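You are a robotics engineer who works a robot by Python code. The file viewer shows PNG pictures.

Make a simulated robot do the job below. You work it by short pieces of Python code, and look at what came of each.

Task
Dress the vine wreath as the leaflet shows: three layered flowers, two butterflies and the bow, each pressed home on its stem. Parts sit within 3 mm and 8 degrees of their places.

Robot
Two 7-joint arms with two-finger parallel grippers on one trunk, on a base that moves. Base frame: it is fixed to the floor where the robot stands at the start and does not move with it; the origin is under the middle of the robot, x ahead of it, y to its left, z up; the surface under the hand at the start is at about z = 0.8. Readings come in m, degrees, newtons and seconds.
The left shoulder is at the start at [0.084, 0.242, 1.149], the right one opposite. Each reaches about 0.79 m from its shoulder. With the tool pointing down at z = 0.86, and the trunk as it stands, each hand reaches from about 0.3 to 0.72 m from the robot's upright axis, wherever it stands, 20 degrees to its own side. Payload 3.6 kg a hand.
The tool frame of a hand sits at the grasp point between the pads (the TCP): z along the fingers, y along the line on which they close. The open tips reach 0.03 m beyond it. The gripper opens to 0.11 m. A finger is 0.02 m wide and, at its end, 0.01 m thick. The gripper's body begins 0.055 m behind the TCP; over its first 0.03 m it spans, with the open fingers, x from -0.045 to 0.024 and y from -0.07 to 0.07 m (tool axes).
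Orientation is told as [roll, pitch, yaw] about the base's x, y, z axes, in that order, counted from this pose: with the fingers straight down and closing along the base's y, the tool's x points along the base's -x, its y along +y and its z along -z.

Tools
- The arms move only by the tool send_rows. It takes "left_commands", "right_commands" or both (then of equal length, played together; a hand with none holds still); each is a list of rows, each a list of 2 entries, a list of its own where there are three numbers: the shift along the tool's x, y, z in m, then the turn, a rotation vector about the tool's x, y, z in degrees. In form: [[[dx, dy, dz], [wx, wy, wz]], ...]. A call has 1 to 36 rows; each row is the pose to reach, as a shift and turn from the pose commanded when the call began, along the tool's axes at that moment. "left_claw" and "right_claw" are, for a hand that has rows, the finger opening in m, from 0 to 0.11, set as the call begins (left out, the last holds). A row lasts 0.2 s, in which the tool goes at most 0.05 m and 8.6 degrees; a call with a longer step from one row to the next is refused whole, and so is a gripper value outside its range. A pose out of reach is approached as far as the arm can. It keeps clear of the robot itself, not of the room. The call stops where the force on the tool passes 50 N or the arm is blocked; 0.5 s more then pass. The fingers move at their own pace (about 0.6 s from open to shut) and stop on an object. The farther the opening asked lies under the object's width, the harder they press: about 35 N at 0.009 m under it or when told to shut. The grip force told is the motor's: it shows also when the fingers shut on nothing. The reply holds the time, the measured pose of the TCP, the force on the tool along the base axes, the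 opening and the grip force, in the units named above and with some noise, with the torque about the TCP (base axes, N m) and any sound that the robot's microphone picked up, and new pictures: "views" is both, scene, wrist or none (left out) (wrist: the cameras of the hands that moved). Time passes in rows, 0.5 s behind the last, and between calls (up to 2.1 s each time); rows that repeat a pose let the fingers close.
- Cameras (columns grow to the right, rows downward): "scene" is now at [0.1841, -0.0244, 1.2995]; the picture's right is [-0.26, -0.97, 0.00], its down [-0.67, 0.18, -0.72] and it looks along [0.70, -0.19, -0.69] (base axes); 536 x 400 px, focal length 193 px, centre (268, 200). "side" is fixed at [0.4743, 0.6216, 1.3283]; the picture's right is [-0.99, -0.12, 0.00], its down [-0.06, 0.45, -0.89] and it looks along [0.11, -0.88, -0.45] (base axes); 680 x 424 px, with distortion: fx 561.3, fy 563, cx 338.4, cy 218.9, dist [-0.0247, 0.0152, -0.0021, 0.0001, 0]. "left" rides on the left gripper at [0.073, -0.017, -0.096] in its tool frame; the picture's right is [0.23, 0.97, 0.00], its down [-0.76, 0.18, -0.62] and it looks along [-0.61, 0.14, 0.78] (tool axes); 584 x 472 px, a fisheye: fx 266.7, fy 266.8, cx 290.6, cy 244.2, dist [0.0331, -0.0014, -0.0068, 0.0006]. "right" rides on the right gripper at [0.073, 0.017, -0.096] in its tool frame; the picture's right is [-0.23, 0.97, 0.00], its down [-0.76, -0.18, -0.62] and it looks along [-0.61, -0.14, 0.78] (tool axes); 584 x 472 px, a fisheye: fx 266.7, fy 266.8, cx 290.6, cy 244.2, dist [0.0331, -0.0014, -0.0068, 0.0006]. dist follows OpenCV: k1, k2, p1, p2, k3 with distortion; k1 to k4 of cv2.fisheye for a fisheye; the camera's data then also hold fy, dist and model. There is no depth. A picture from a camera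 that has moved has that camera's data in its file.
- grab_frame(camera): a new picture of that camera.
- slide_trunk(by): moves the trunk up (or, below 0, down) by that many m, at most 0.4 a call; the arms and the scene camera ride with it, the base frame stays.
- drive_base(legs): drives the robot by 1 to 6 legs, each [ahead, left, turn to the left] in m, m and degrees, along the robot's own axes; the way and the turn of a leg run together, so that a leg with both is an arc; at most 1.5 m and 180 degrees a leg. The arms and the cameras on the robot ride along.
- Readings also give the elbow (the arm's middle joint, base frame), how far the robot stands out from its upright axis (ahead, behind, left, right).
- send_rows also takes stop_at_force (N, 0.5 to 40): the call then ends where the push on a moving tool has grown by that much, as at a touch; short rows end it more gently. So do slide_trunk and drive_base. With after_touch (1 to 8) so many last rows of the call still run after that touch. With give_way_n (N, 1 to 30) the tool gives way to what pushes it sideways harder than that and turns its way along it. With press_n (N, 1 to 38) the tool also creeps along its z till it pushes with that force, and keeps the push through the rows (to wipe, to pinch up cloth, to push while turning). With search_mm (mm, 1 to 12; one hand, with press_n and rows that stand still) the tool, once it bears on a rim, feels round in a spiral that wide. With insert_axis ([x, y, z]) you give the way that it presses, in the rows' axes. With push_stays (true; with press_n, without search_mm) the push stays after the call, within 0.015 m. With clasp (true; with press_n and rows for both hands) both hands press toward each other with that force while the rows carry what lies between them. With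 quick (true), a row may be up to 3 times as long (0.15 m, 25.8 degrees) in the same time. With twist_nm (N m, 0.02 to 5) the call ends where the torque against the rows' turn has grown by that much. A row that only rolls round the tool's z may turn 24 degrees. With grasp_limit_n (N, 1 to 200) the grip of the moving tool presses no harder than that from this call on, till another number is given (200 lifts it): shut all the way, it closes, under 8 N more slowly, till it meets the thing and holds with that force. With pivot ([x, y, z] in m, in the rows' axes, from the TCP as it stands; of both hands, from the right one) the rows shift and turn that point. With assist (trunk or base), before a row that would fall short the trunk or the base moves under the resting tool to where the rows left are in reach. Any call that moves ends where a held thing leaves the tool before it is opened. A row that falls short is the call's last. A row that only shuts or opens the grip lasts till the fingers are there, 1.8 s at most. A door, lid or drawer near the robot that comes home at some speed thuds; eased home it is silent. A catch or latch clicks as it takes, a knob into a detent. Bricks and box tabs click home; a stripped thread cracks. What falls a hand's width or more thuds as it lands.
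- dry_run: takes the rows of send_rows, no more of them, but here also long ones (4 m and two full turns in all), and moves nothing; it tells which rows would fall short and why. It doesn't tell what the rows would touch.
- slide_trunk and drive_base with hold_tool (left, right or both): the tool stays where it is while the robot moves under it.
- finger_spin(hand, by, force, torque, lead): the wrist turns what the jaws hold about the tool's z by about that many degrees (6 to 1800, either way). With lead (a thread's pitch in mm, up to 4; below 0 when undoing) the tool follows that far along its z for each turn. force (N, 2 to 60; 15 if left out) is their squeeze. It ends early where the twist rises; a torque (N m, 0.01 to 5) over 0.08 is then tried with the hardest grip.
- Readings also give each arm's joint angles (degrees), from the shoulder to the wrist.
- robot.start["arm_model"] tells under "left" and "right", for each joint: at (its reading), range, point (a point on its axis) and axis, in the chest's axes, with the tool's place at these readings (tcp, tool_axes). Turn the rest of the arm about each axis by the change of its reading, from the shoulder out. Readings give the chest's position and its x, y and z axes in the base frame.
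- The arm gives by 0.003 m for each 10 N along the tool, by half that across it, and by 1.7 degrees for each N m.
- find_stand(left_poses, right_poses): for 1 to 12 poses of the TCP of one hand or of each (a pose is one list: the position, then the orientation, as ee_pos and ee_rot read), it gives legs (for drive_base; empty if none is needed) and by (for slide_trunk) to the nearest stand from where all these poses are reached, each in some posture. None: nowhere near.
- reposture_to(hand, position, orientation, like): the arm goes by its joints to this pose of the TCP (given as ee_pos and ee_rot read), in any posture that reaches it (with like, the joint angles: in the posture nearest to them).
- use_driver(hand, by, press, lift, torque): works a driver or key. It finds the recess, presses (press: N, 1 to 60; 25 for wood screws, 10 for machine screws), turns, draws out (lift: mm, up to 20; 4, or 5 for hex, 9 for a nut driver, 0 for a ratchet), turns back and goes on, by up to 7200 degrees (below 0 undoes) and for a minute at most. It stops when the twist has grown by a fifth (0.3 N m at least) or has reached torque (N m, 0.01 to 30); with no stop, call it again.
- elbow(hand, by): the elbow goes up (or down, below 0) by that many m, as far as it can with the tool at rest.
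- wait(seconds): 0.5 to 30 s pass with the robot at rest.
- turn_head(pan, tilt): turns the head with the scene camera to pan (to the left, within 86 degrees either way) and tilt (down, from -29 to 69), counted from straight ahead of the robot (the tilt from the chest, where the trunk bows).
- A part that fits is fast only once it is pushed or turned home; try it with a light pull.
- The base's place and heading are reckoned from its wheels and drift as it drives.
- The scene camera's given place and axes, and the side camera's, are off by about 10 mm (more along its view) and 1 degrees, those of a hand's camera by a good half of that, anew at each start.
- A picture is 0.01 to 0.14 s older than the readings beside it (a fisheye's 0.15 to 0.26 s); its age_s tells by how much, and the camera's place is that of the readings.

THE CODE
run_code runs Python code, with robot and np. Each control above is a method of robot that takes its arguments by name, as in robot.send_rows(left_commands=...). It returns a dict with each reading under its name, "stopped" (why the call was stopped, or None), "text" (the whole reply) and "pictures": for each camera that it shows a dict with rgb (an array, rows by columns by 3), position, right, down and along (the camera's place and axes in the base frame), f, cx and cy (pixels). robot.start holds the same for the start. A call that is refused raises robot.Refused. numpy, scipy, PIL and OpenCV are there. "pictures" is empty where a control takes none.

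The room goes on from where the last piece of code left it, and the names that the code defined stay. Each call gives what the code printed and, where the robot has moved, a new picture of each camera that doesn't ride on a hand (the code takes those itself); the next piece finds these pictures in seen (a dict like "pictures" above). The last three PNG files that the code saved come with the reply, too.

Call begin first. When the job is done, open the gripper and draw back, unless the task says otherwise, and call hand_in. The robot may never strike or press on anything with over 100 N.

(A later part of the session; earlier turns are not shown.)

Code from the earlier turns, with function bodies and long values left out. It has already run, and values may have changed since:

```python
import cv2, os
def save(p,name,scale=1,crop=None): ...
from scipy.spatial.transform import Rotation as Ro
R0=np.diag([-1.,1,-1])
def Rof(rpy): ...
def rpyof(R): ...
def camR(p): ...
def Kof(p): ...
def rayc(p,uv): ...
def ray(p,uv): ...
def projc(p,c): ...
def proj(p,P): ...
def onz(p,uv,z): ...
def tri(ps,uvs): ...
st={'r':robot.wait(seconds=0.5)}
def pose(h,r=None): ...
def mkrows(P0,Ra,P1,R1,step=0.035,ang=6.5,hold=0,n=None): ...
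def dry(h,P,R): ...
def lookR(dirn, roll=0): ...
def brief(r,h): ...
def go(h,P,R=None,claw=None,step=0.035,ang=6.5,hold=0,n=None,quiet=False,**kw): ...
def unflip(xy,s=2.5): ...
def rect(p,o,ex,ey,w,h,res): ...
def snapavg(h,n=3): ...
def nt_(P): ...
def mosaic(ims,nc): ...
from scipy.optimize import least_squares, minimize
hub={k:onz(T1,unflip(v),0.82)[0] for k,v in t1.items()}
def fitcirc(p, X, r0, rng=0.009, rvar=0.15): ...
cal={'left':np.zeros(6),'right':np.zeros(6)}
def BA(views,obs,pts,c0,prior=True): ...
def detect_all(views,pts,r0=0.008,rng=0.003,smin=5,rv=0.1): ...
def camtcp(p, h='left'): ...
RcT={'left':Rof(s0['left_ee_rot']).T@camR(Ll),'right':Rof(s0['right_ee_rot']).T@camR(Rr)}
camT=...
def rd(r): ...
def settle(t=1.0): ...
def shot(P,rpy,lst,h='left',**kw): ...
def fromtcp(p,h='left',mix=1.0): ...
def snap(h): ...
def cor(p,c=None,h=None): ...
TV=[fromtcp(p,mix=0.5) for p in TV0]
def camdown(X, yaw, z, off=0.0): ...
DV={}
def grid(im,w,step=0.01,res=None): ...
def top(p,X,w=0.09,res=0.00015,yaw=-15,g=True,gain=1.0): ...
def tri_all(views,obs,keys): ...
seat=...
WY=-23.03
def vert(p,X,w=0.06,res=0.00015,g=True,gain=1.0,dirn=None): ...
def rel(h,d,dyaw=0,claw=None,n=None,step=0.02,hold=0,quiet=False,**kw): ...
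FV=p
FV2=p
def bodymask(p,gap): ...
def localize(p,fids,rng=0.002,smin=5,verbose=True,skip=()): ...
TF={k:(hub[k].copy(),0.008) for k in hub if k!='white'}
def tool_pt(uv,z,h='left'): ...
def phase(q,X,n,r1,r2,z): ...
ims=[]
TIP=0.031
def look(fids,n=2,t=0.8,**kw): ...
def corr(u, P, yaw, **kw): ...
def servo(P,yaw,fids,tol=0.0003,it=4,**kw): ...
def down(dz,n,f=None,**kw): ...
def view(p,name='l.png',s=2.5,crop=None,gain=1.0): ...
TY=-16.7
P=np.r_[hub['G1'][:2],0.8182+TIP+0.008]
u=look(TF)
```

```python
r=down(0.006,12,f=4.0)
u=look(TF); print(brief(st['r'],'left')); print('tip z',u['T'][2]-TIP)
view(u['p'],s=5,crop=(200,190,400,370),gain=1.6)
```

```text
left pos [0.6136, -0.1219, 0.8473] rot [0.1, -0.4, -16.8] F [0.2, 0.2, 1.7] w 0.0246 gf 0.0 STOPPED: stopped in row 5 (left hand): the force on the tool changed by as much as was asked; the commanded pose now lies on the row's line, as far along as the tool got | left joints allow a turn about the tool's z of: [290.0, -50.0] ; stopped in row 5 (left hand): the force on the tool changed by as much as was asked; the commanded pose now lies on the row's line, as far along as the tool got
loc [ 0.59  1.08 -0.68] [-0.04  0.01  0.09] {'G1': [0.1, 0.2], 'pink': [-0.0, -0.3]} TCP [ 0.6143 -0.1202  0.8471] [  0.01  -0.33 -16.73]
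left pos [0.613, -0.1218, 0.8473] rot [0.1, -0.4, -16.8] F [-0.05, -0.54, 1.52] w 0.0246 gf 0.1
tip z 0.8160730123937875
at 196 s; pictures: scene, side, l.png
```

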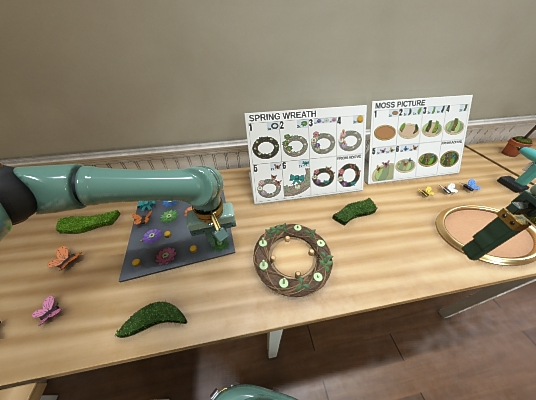

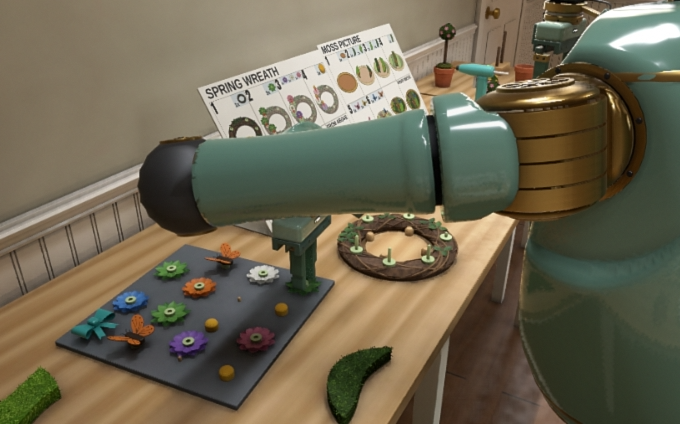

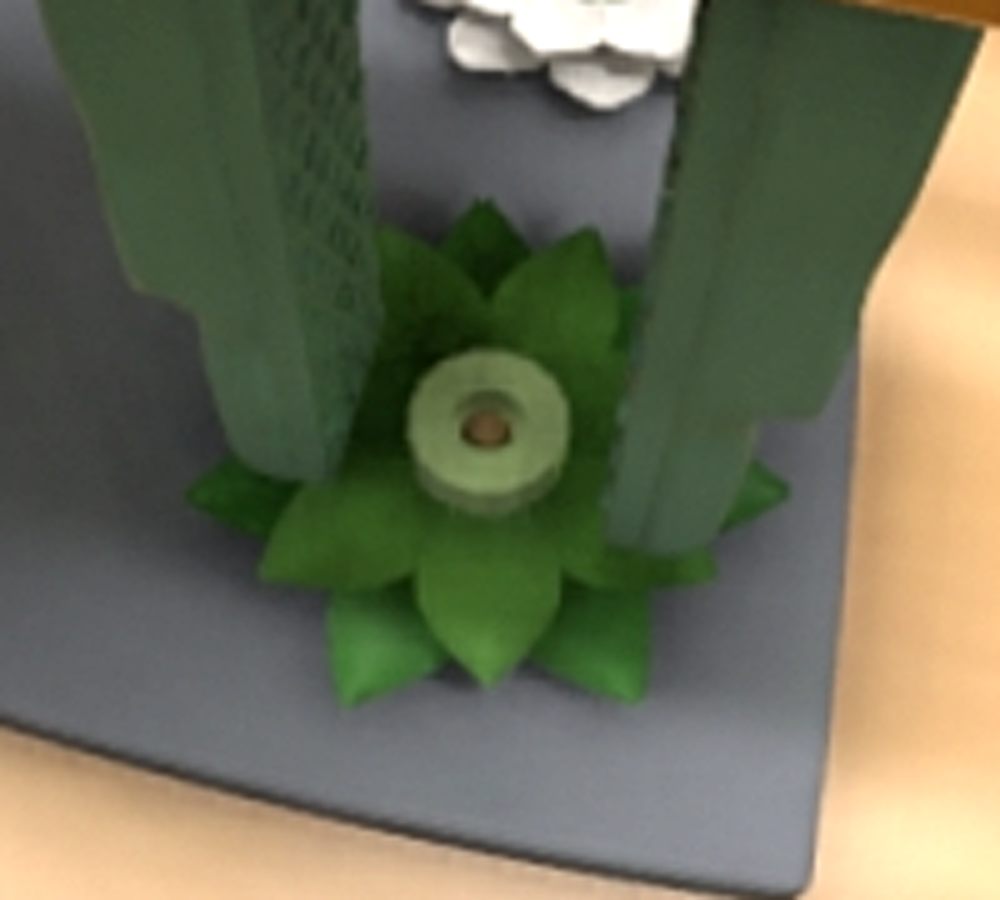

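```python
r=down(-0.008,2); 
r=robot.send_rows(left_commands=[[[0,0,0],[0,0,0]]]*2,left_claw=0.074); st['r']=r
u=look(TF)
P=np.r_[hub['G1'][:2],0.8095+TIP]
corr(u,P,TY,stop_at_force=4); u=look(TF); print(brief(st['r'],'left'),'tip z',u['T'][2]-TIP)
view(u['p'],s=3,crop=(130,170,470,400),gain=1.6)
```

```text
left pos [0.6134, -0.1206, 0.8546] rot [0.1, -0.4, -16.8] F [-0.3, -0.2, -0.4] w 0.0246 gf 0.1 | left joints allow a turn about the tool's z of: [300.0, -50.0]
loc [ 0.4   0.65 -0.15] [-0.03  0.    0.09] {'G1': [0.0, 0.2], 'pink': [0.0, -0.2]} TCP [ 0.6145 -0.1197  0.8549] [  0.1   -0.26 -16.68]
loc [ 1.41  0.31 -0.85] [-0.05  0.    0.03] {'G1': [0.1, 0.1], 'pink': [-0.1, -0.2]} TCP [ 0.615  -0.1214  0.8405] [  0.03  -0.2  -16.68]
left pos [0.6131, -0.1219, 0.8411] rot [0.0, -0.2, -16.8] F [0.12, -0.11, 0.27] w 0.074 gf 0.0 tip z 0.8094932468038871
at 200 s; pictures: scene, side, l.png
```

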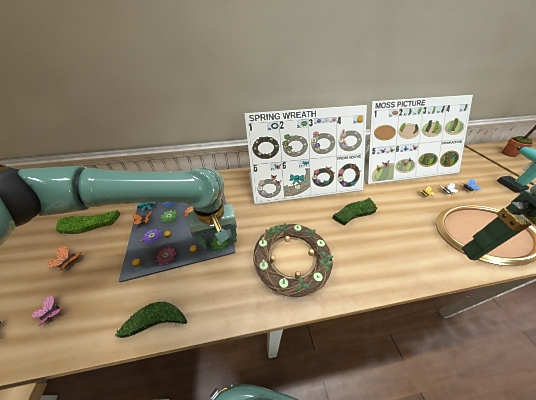

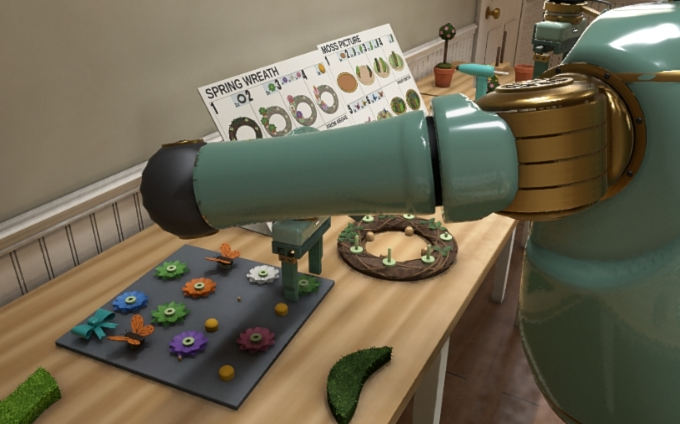

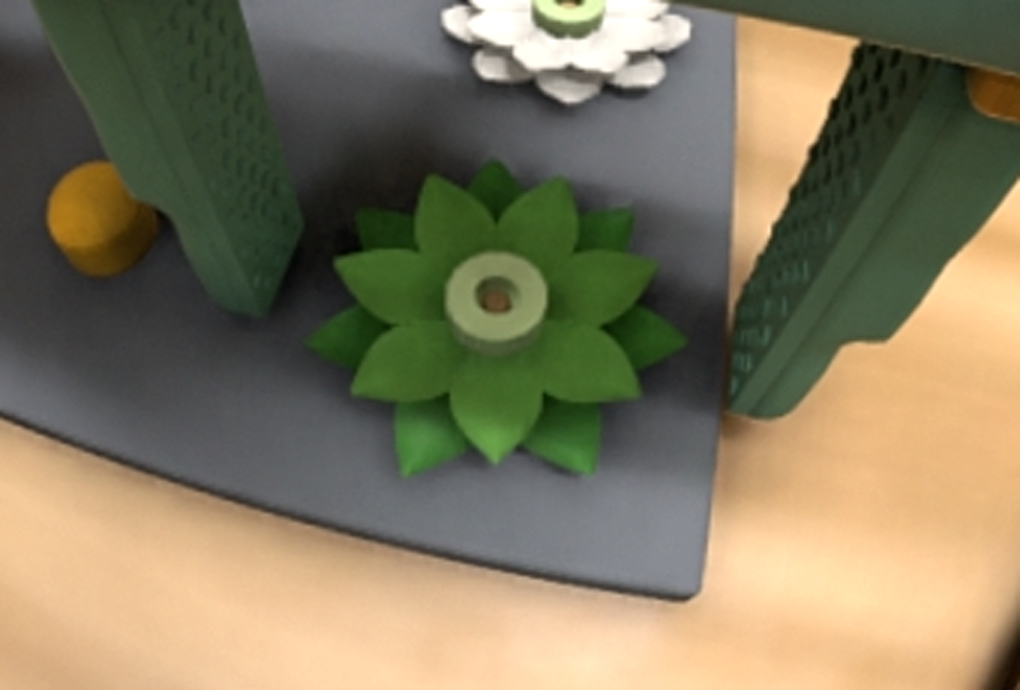

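```python
def grip(w,f=None,n=1):
    kw={'grasp_limit_n':f} if f else {}
    r=robot.send_rows(left_commands=[[[0,0,0],[0,0,0]]]*n,left_claw=w,**kw); st['r']=r; print(brief(r,'left')); return r
grip(0.0,6)
u=look(TF); print(brief(st['r'],'left'))
view(u['p'],s=4,crop=(170,190,430,380),gain=1.6)
```

```text
left pos [0.6129, -0.1218, 0.8411] rot [-0.1, -0.1, -16.6] F [0.14, 0.46, 0.2] w 0.0555 gf 7.5 | left joints allow a turn about the tool's z of: [290.0, -50.0]
loc [ 1.96  1.32 -0.93] [-0.05  0.01  0.08] {'G1': [0.1, 0.2], 'pink': [-0.1, -0.3]} TCP [ 0.6154 -0.1203  0.8399] [ -0.16  -0.03 -16.6 ]
left pos [0.6128, -0.1218, 0.8411] rot [-0.1, 0.0, -16.6] F [0.42, -0.13, 0.3] w 0.0555 gf 7.5
at 203 s; pictures: scene, side, l.png
```

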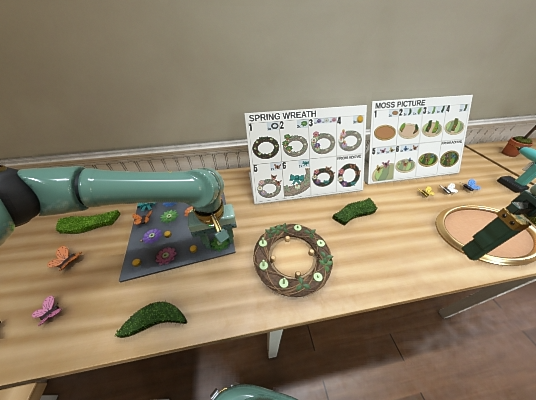

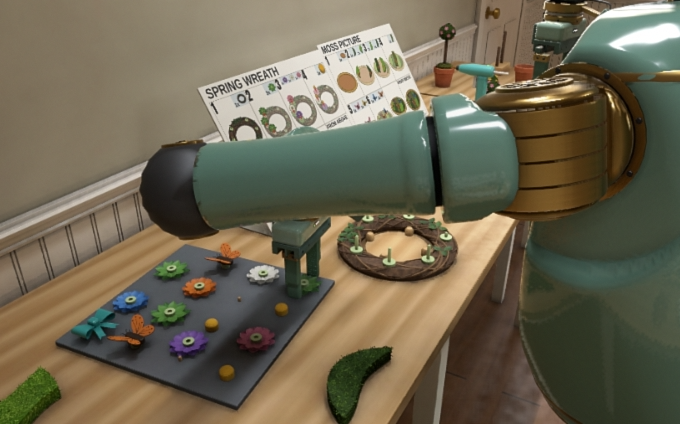

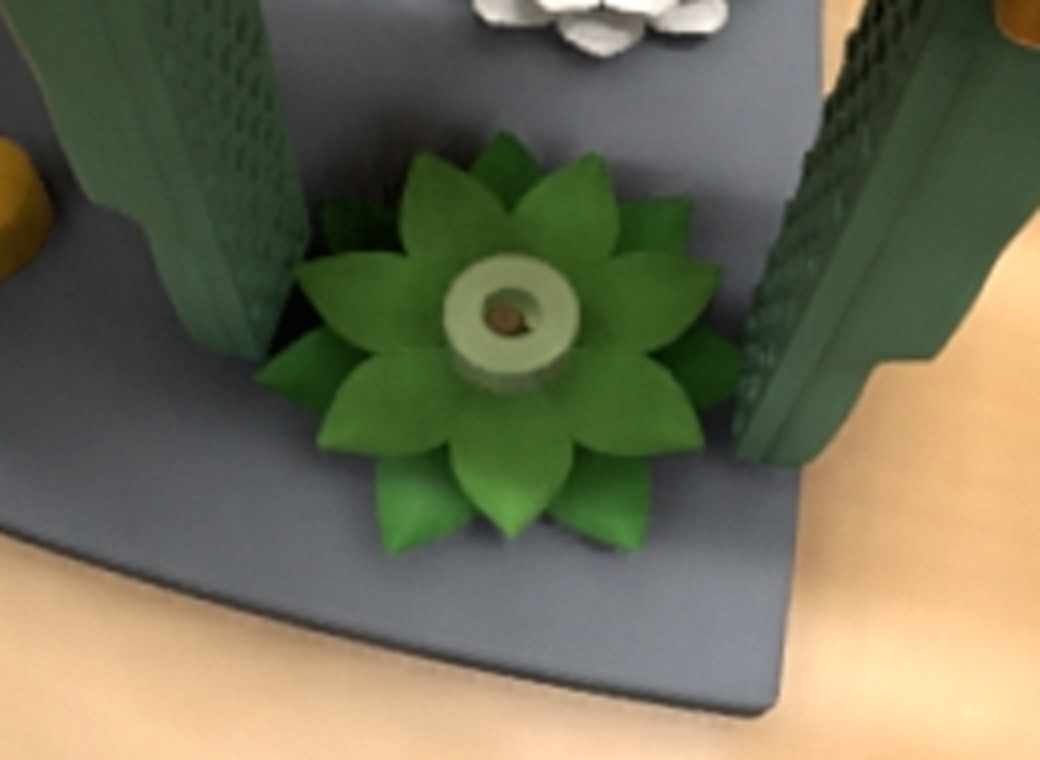

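```python
grip(0.0,20); u=look(TF)
def inhand(p,ztool,r0=0.008,guess=(0,0),rng=0.003):
    # circle fit in the tool frame (z flipped so that it is 'up')
    Rc=RcT['left']@Ro.from_rotvec(cal['left'][3:]).as_matrix(); o=camT['left']+RcT['left']@cal['left'][:3]
    q=dict(p); q['position']=R0@o; q['right'],q['down'],q['along']=(R0@Rc).T
    Y,r,s,vis=fitcirc(q,R0@np.array([guess[0],guess[1],ztool]),r0,rng,0.1)
    return R0@Y,r,s,vis,q
zt=u['T'][2]-0.8182; print('hub top in tool z',zt,inhand(u['p'],zt)[:3])
r=down(-0.012,8); print(settle()['left_mean force'])
r=down(-0.05,4); u=look(TF,skip=('G1',)); H,r_,s_,vis,q=inhand(u['p'],zt); print(H,r_,s_)
view(u['p'],s=2.5,gain=1.4); save(grid(rect(q,R0@np.array([0,0,zt+0.004]),[0,-1,0],[1,0,0],0.08,0.08,0.0001),0.08),'l2.png')
```

```text
left pos [0.6131, -0.122, 0.8411] rot [0.0, 0.0, -16.6] F [0.24, 0.07, 0.21] w 0.0551 gf 20.0 | left joints allow a turn about the tool's z of: [290.0, -50.0]
loc [ 1.85  1.5  -1.17] [-0.03  0.    0.02] {'G1': [0.1, 0.1], 'pink': [-0.1, -0.1]} TCP [ 0.6156 -0.1204  0.8396] [ -0.04  -0.   -16.65]
hub top in tool z 0.02142112521558348 (array([ 0.0006, -0.0006,  0.0214]), np.float64(0.00791959875723887), np.float64(15.15482089356446))
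left pos [0.6144, -0.1225, 0.8533] rot [0.0, 0.0, -16.6] F [0.0, 0.1, -0.4] w 0.0551 gf 19.8 | left joints allow a turn about the tool's z of: [290.0, -50.0]
[0.17, -0.11, -0.25]
left pos [0.6144, -0.1208, 0.9045] rot [-0.1, 0.0, -16.6] F [0.3, -0.6, -0.2] w 0.0551 gf 20.0 | left joints allow a turn about the tool's z of: [320.0, -50.0]
loc [ 0.3  -0.28 -0.34] [-0.02  0.   -0.  ] {'purple': [0.1, -0.1], 'pink': [-0.1, 0.1]} TCP [ 0.6144 -0.1216  0.9037] [ -0.07   0.03 -16.65]
[ 0.0006 -0.0006  0.0214] 0.007919362397699692 15.806097804400729
at 209 s; pictures: scene, side, l.png, l2.png
```

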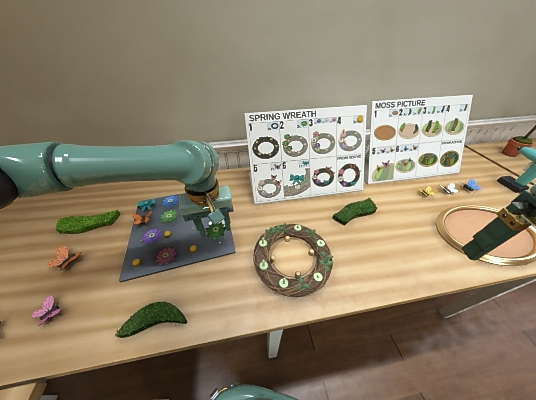

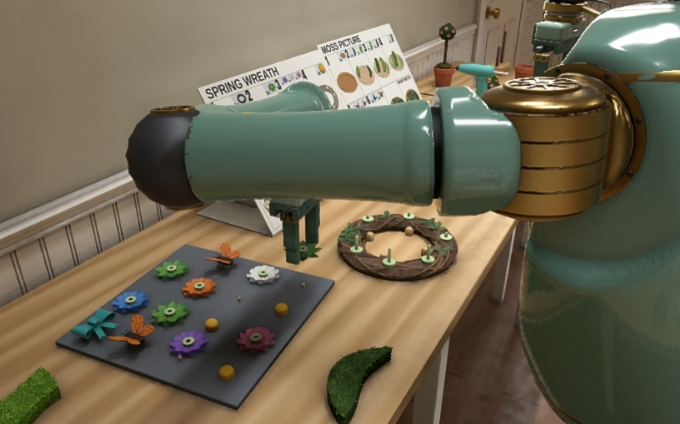

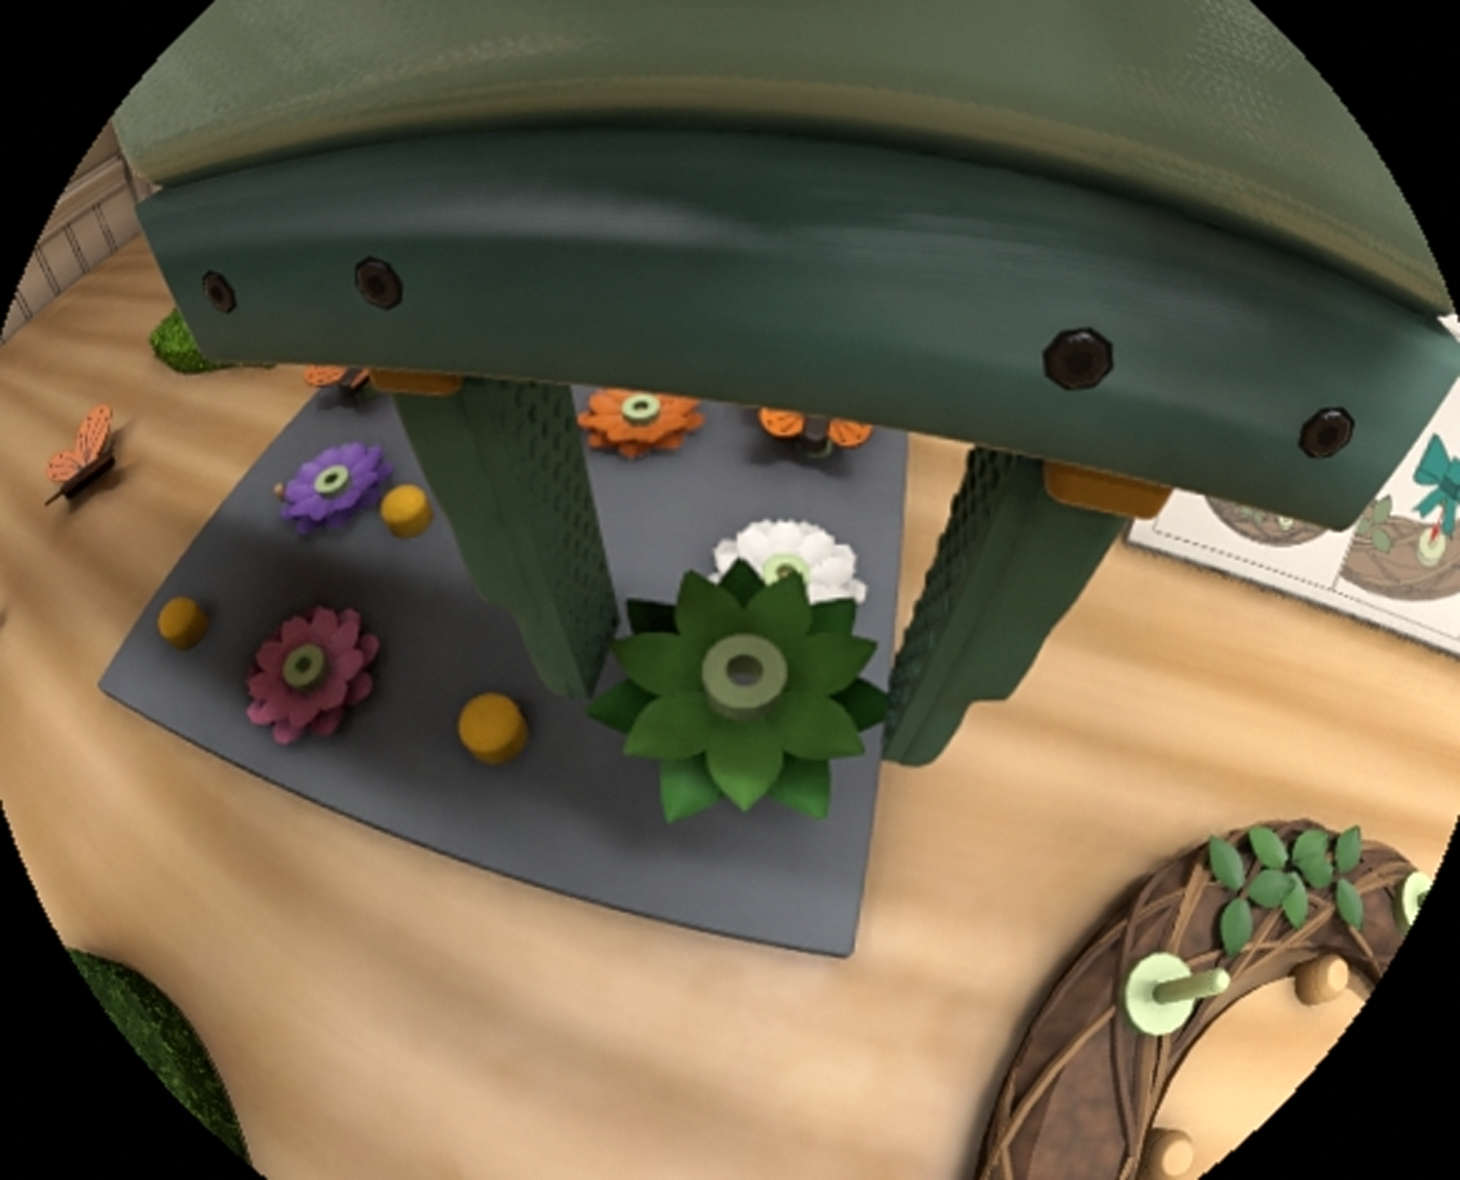

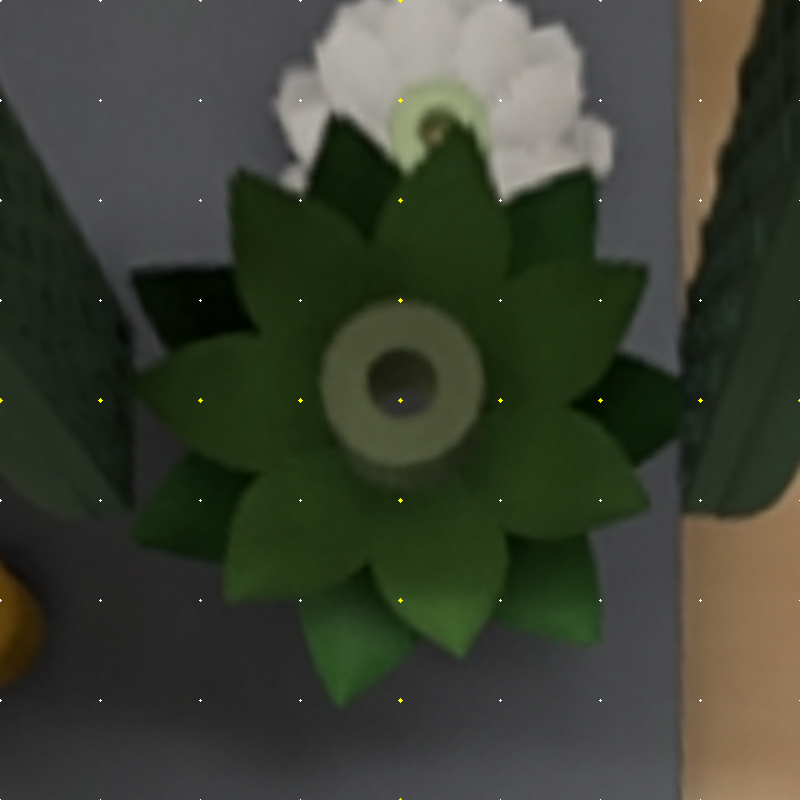

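```python
WF={k:(seat[k].copy(),0.011) for k in seat}
for k in WF: WF[k][0][2]=0.8273; seat[k][2]=0.8273
def tcp_for(X,H,yaw): return np.array(X)-Rof([0,0,yaw])@np.array(H)
Hb=H+[0,0,0.010]
P=tcp_for([*seat['pink'][:2],0.859],Hb,WY); print(P)
go('left',P+[0,0,0.025],Rof([0,0,WY]),step=0.025,quiet=True); settle(0.6)
go('left',P,Rof([0,0,WY]),quiet=True)
u=servo(P,WY,WF,tol=0.0005,skip=('pink',))
view(u['p'],gain=1.3); save(mosaic(u['ims'],6),'l2.png'); print(inhand(u['p'],zt)[:3])
```

```text
[ 0.538  -0.2227  0.8904]
 servo 3 [-0.76  0.42 -0.05] [ 0.32 -0.11 -0.15]
 servo 3 [ 0.43 -0.04  0.05] [-0.17 -0.09 -0.14]
(array([ 0.0006, -0.0006,  0.0214]), np.float64(0.007957039499563856), np.float64(15.340928219176226))
at 214 s; pictures: scene, side, l.png, l2.png
```

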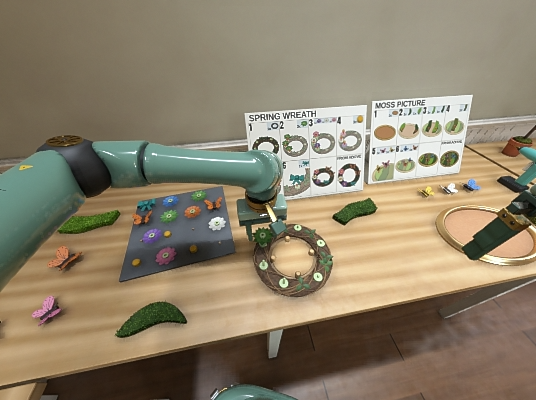

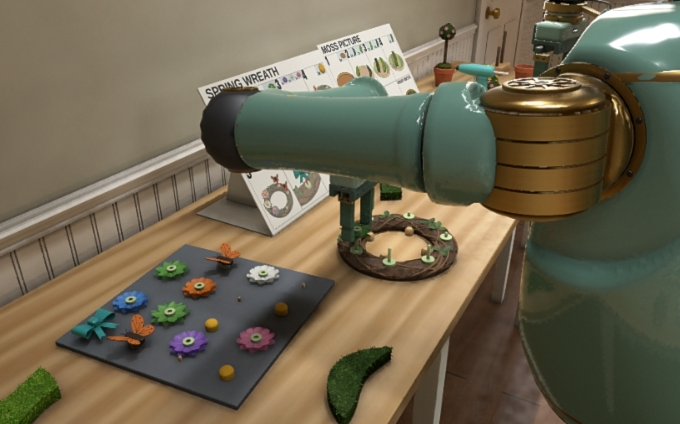

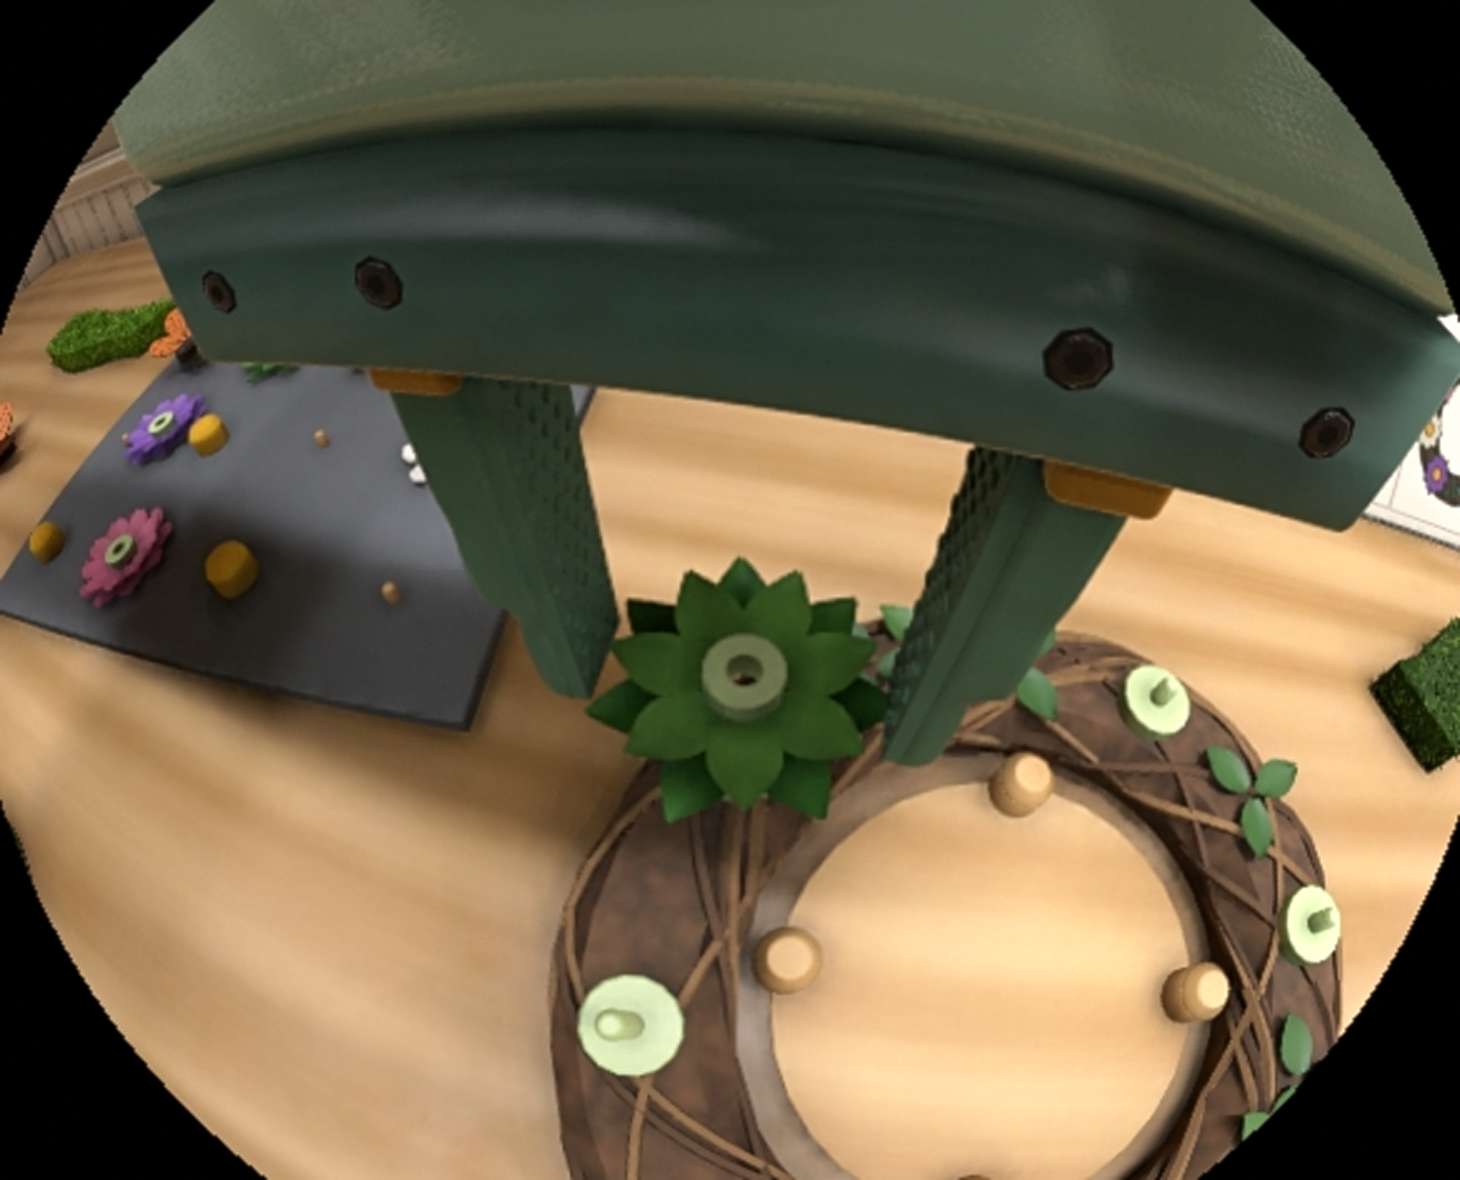

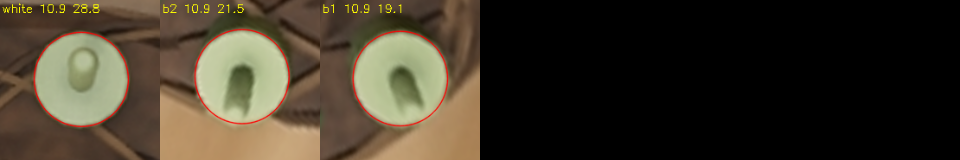

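```python
def state(k,H,Hb,F=None,crop=(200,200,400,370),r0=0.008,skip=None):
    u=look(F or WF,skip=skip or (k,)); X=u['T']+u['Rt']@Hb
    h=inhand(u['p'],H[2],r0,H[:2])
    print('part base - seat (mm)',((X-seat[k])*1e3).round(2),'inhand',(h[0]*1e3).round(2),round(h[1]*1e3,2),'F',st['r']['left_mean force'],'w',st['r']['left_grip_width'])
    view(u['p'],s=4,crop=crop,gain=1.5); return u
r=down(0.014,14,f=3.0)
u=state('pink',H,Hb)
```

```text
left pos [0.5376, -0.2229, 0.8767] rot [-0.1, -0.1, -23.1] F [0.3, 0.3, 0.0] w 0.0551 gf 19.7 | left joints allow a turn about the tool's z of: [320.0, -50.0]
loc [-0.36  0.07  0.12] [-0.01  0.03  0.13] {'white': [-0.1, -0.2], 'b2': [-0.1, 0.0], 'b1': [0.3, 0.1]} TCP [ 0.5373 -0.2232  0.8766] [ -0.18  -0.11 -23.1 ]
part base - seat (mm) [-0.75 -0.56 17.89] inhand [ 0.56 -0.61 21.42] 7.96 F [0.15, -0.16, -0.38] w 0.0551
at 218 s; pictures: scene, side, l.png
```

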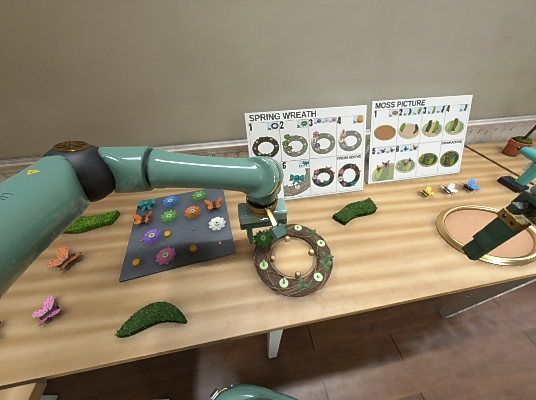

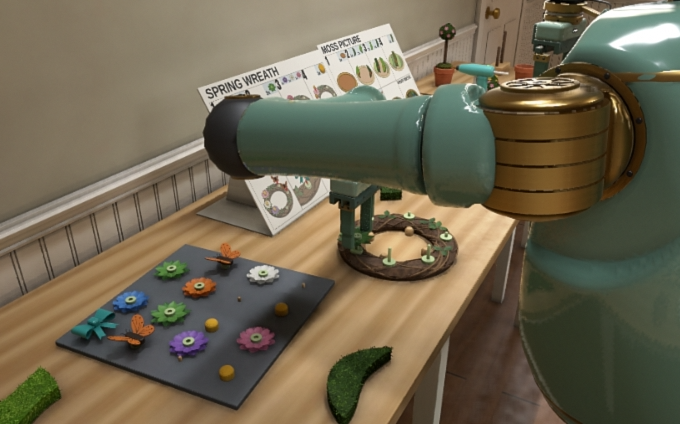

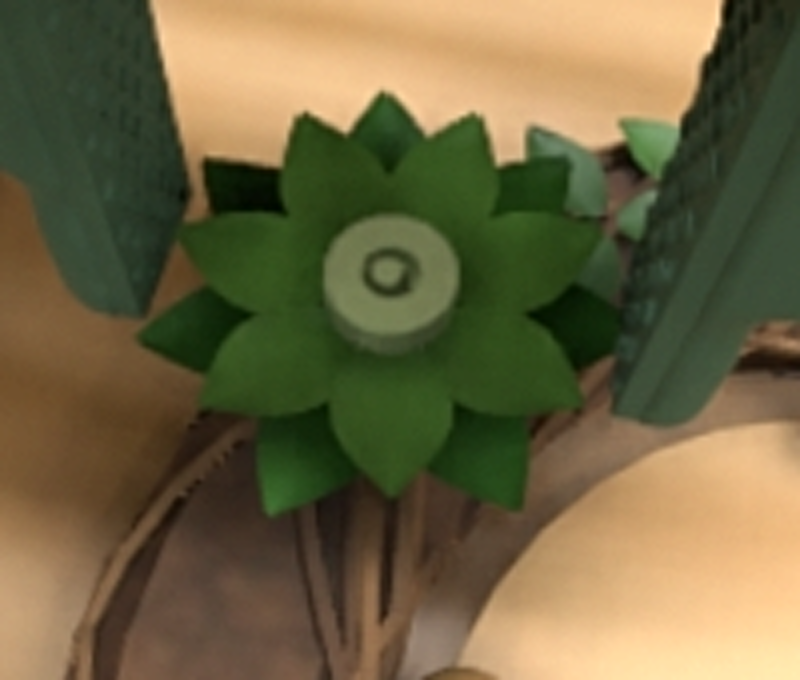

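```python
r=down(0.021,21,f=3.5)
u=state('pink',H,Hb)
```

```text
left pos [0.5373, -0.2232, 0.8577] rot [-0.1, -0.1, -23.2] F [0.8, -0.9, 1.7] w 0.0551 gf 19.7 STOPPED: stopped in row 20 (left hand): the force on the tool changed by as much as was asked; the commanded pose now lies on the row's line, as far along as the tool got | left joints allow a turn about the tool's z of: [300.0, -50.0] ; stopped in row 20 (left hand): the force on the tool changed by as much as was asked; the commanded pose now lies on the row's line, as far along as the tool got
loc [-0.47  1.03  1.  ] [-0.01  0.03  0.13] {'white': [-0.0, -0.1], 'b2': [-0.2, -0.0], 'b1': [0.3, 0.1]} TCP [ 0.5373 -0.2228  0.8589] [ -0.12  -0.11 -23.03]
part base - seat (mm) [-0.74 -0.2   0.14] inhand [ 0.71 -0.65 21.42] 7.94 F [0.41, -0.27, 1.88] w 0.0551
at 223 s; pictures: scene, side, l.png
```

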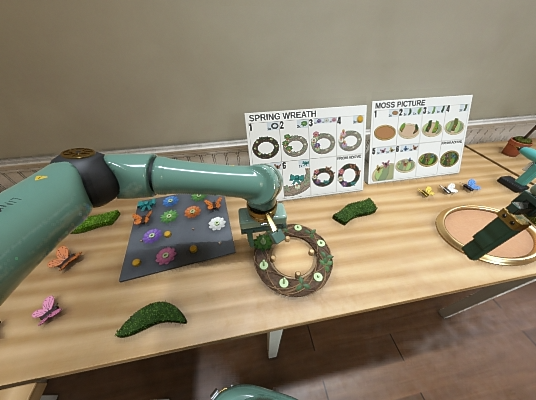

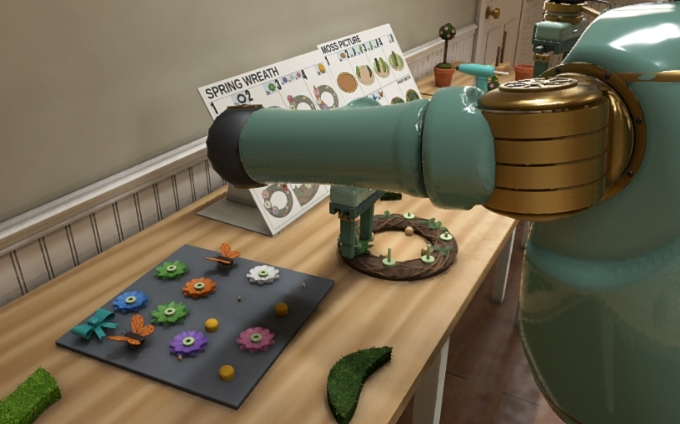

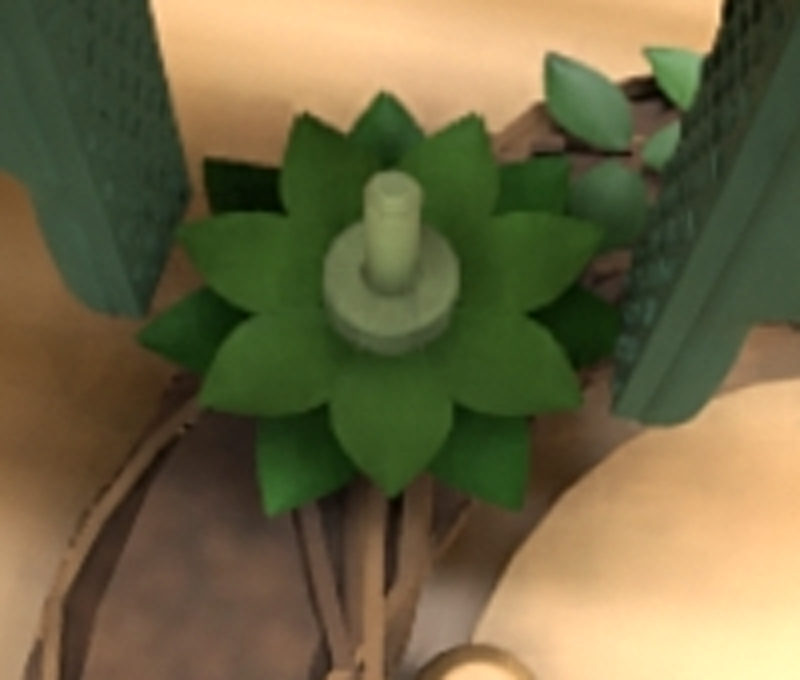

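```python
def press(f,n=8,**kw):
    r=robot.send_rows(left_commands=[[[0,0,0],[0,0,0]]]*n,press_n=f,**kw); st['r']=r; print(brief(r,'left')); return r
r=press(12)
u=state('pink',H,Hb)
```

```text
left pos [0.5374, -0.2232, 0.8577] rot [-0.1, -0.1, -23.2] F [-0.59, 1.14, 10.97] w 0.0551 gf 20.1 | left joints allow a turn about the tool's z of: [300.0, -50.0]
loc [-0.48  1.08  0.9 ] [-0.01  0.03  0.13] {'white': [0.0, -0.1], 'b2': [-0.2, 0.0], 'b1': [0.3, 0.1]} TCP [ 0.5373 -0.2229  0.8588] [ -0.2   -0.11 -23.03]
part base - seat (mm) [-0.69 -0.28  0.03] inhand [ 0.66 -0.65 21.42] 7.94 F [-0.91, 0.43, 10.45] w 0.0551
at 226 s; pictures: scene, side, l.png
```

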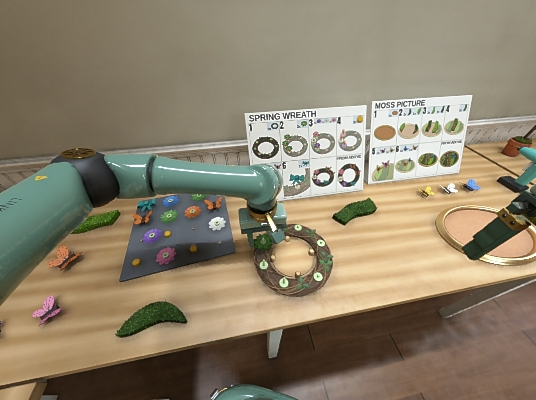

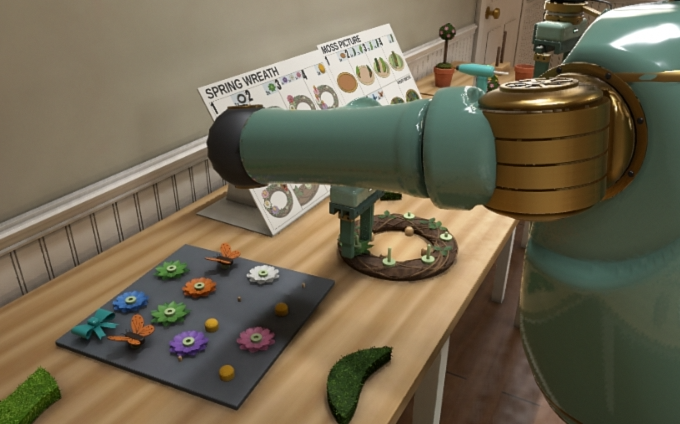

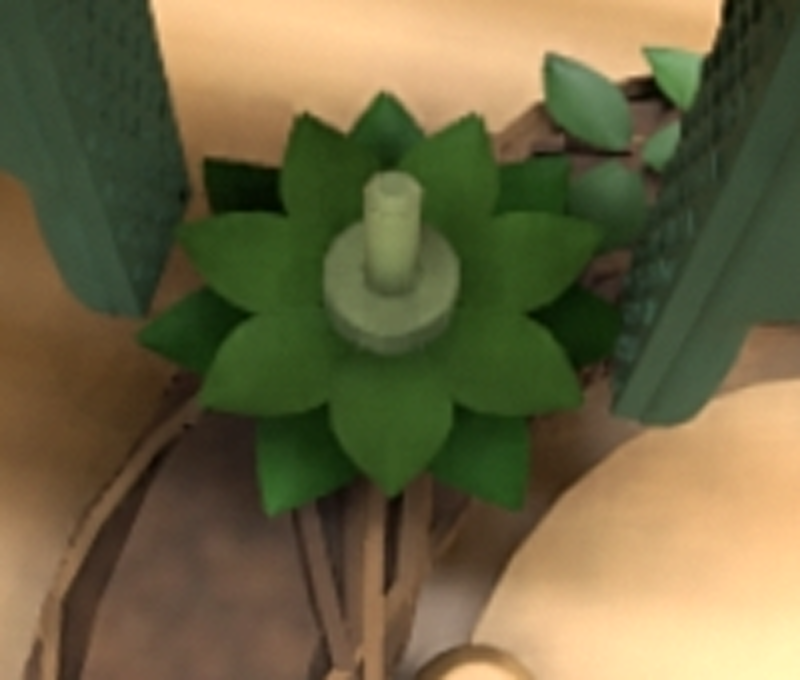

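```python
p0=u['p']
r=down(-0.0052,8); u=state('pink',H,Hb); p1=u['p']
save(mosaic([np.clip(p['rgb'][::-1,::-1][220:340,230:370]*1.6,0,255).astype(np.uint8) for p in(p0,p1)],2),'l.png',5)
```

```text
left pos [0.5376, -0.2233, 0.8583] rot [-0.1, -0.1, -23.2] F [0.3, 0.0, -0.1] w 0.0551 gf 19.9 | left joints allow a turn about the tool's z of: [300.0, -50.0]
loc [-0.42  0.37  0.63] [-0.02  0.05  0.12] {'white': [-0.0, -0.1], 'b2': [-0.3, 0.0], 'b1': [0.5, 0.0]} TCP [ 0.5381 -0.2227  0.8595] [ -0.12  -0.06 -23.04]
part base - seat (mm) [ 0.06 -0.08  0.82] inhand [ 0.69 -0.64 21.42] 7.95 F [-0.08, 0.18, -0.14] w 0.0551
at 228 s; pictures: scene, side, l.png
```

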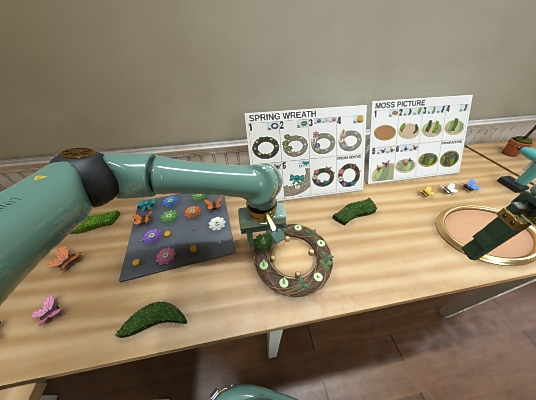

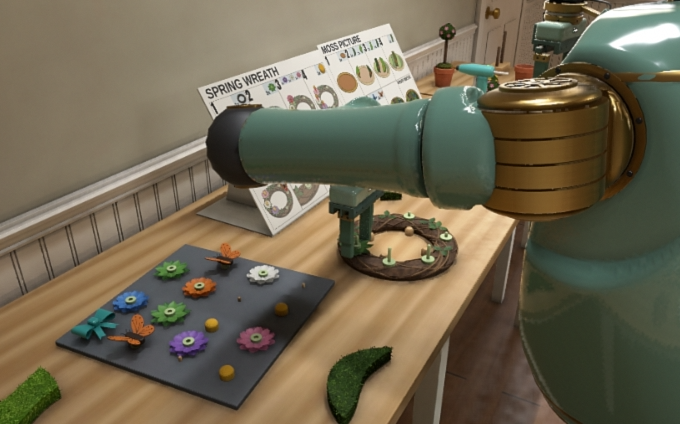

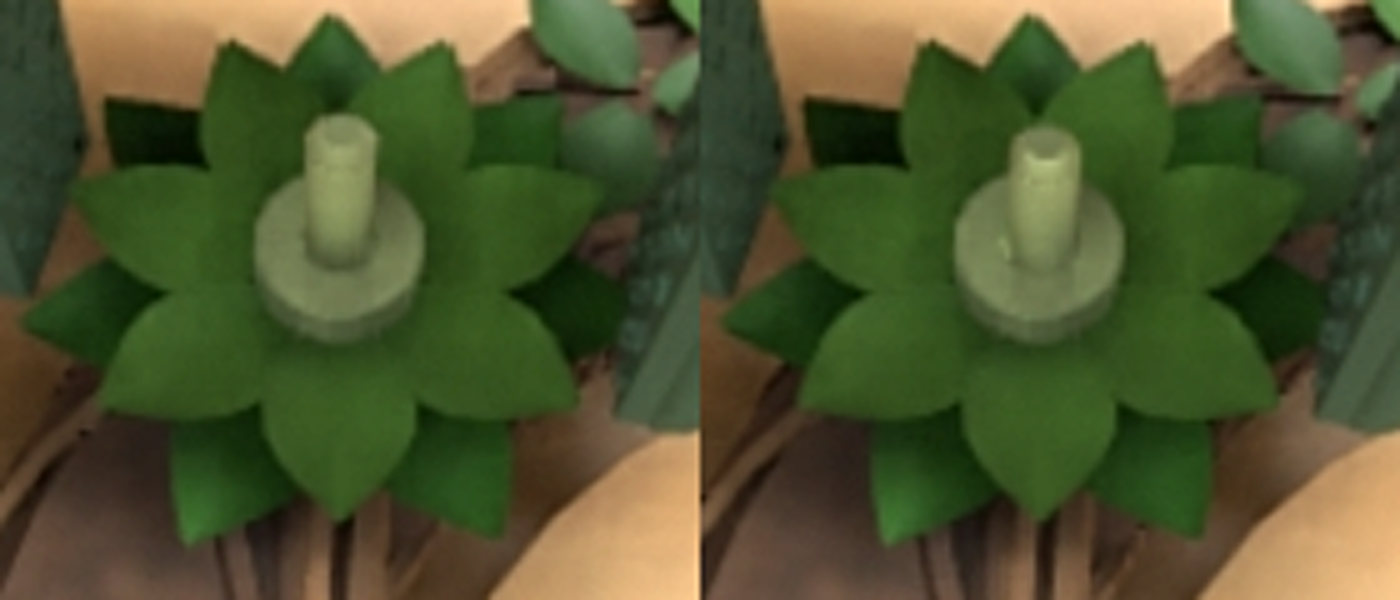

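```python
r=press(15,10); u=state('pink',H,Hb)
def unload():
    f=st['r']['left_mean force'][2]
    if f>2: down(-(f-1.5)*0.00033,2); settle(0.5); print('after unload',st['r']['left_mean force'])
unload()
grip(0.068,n=2); down(-0.045,5)
u=look(WF,skip=('pink',)); view(u['p'],gain=1.3)
```

```text
left pos [0.5377, -0.2238, 0.8576] rot [-0.1, -0.2, -23.1] F [-0.15, 3.75, 14.15] w 0.0551 gf 19.9 | left joints allow a turn about the tool's z of: [300.0, -50.0]
loc [-0.26  1.08  0.78] [ 0.   -0.    0.12] {'white': [0.0, -0.2], 'b1': [0.1, 0.2]} TCP [ 0.5378 -0.2228  0.8581] [ -0.09  -0.18 -22.97]
part base - seat (mm) [-0.14 -0.16 -0.64] inhand [ 0.34 -0.59 21.42] 7.98 F [-0.75, 3.92, 14.81] w 0.0551
left pos [0.5375, -0.2239, 0.8576] rot [-0.1, -0.2, -23.1] F [0.6, 1.0, 3.2] w 0.0551 gf 20.1 | left joints allow a turn about the tool's z of: [300.0, -50.0]
after unload [0.96, -0.16, 3.03]
left pos [0.5367, -0.2233, 0.8556] rot [-0.1, -0.2, -23.1] F [0.12, 0.23, 0.79] w 0.0682 gf 0.1 | left joints allow a turn about the tool's z of: [300.0, -50.0]
left pos [0.538, -0.2241, 0.8999] rot [-0.2, -0.2, -23.1] F [0.5, -0.2, 0.6] w 0.0682 gf 0.1 | left joints allow a turn about the tool's z of: [320.0, -50.0]
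loc [-0.63 -0.22 -0.35] [-0.01  0.04  0.11] {'white': [-0.1, -0.2], 'b2': [-0.1, 0.0], 'b1': [0.3, 0.1]} TCP [ 0.5379 -0.2234  0.901 ] [ -0.15  -0.15 -23.02]
at 235 s; pictures: scene, side, l.png
```

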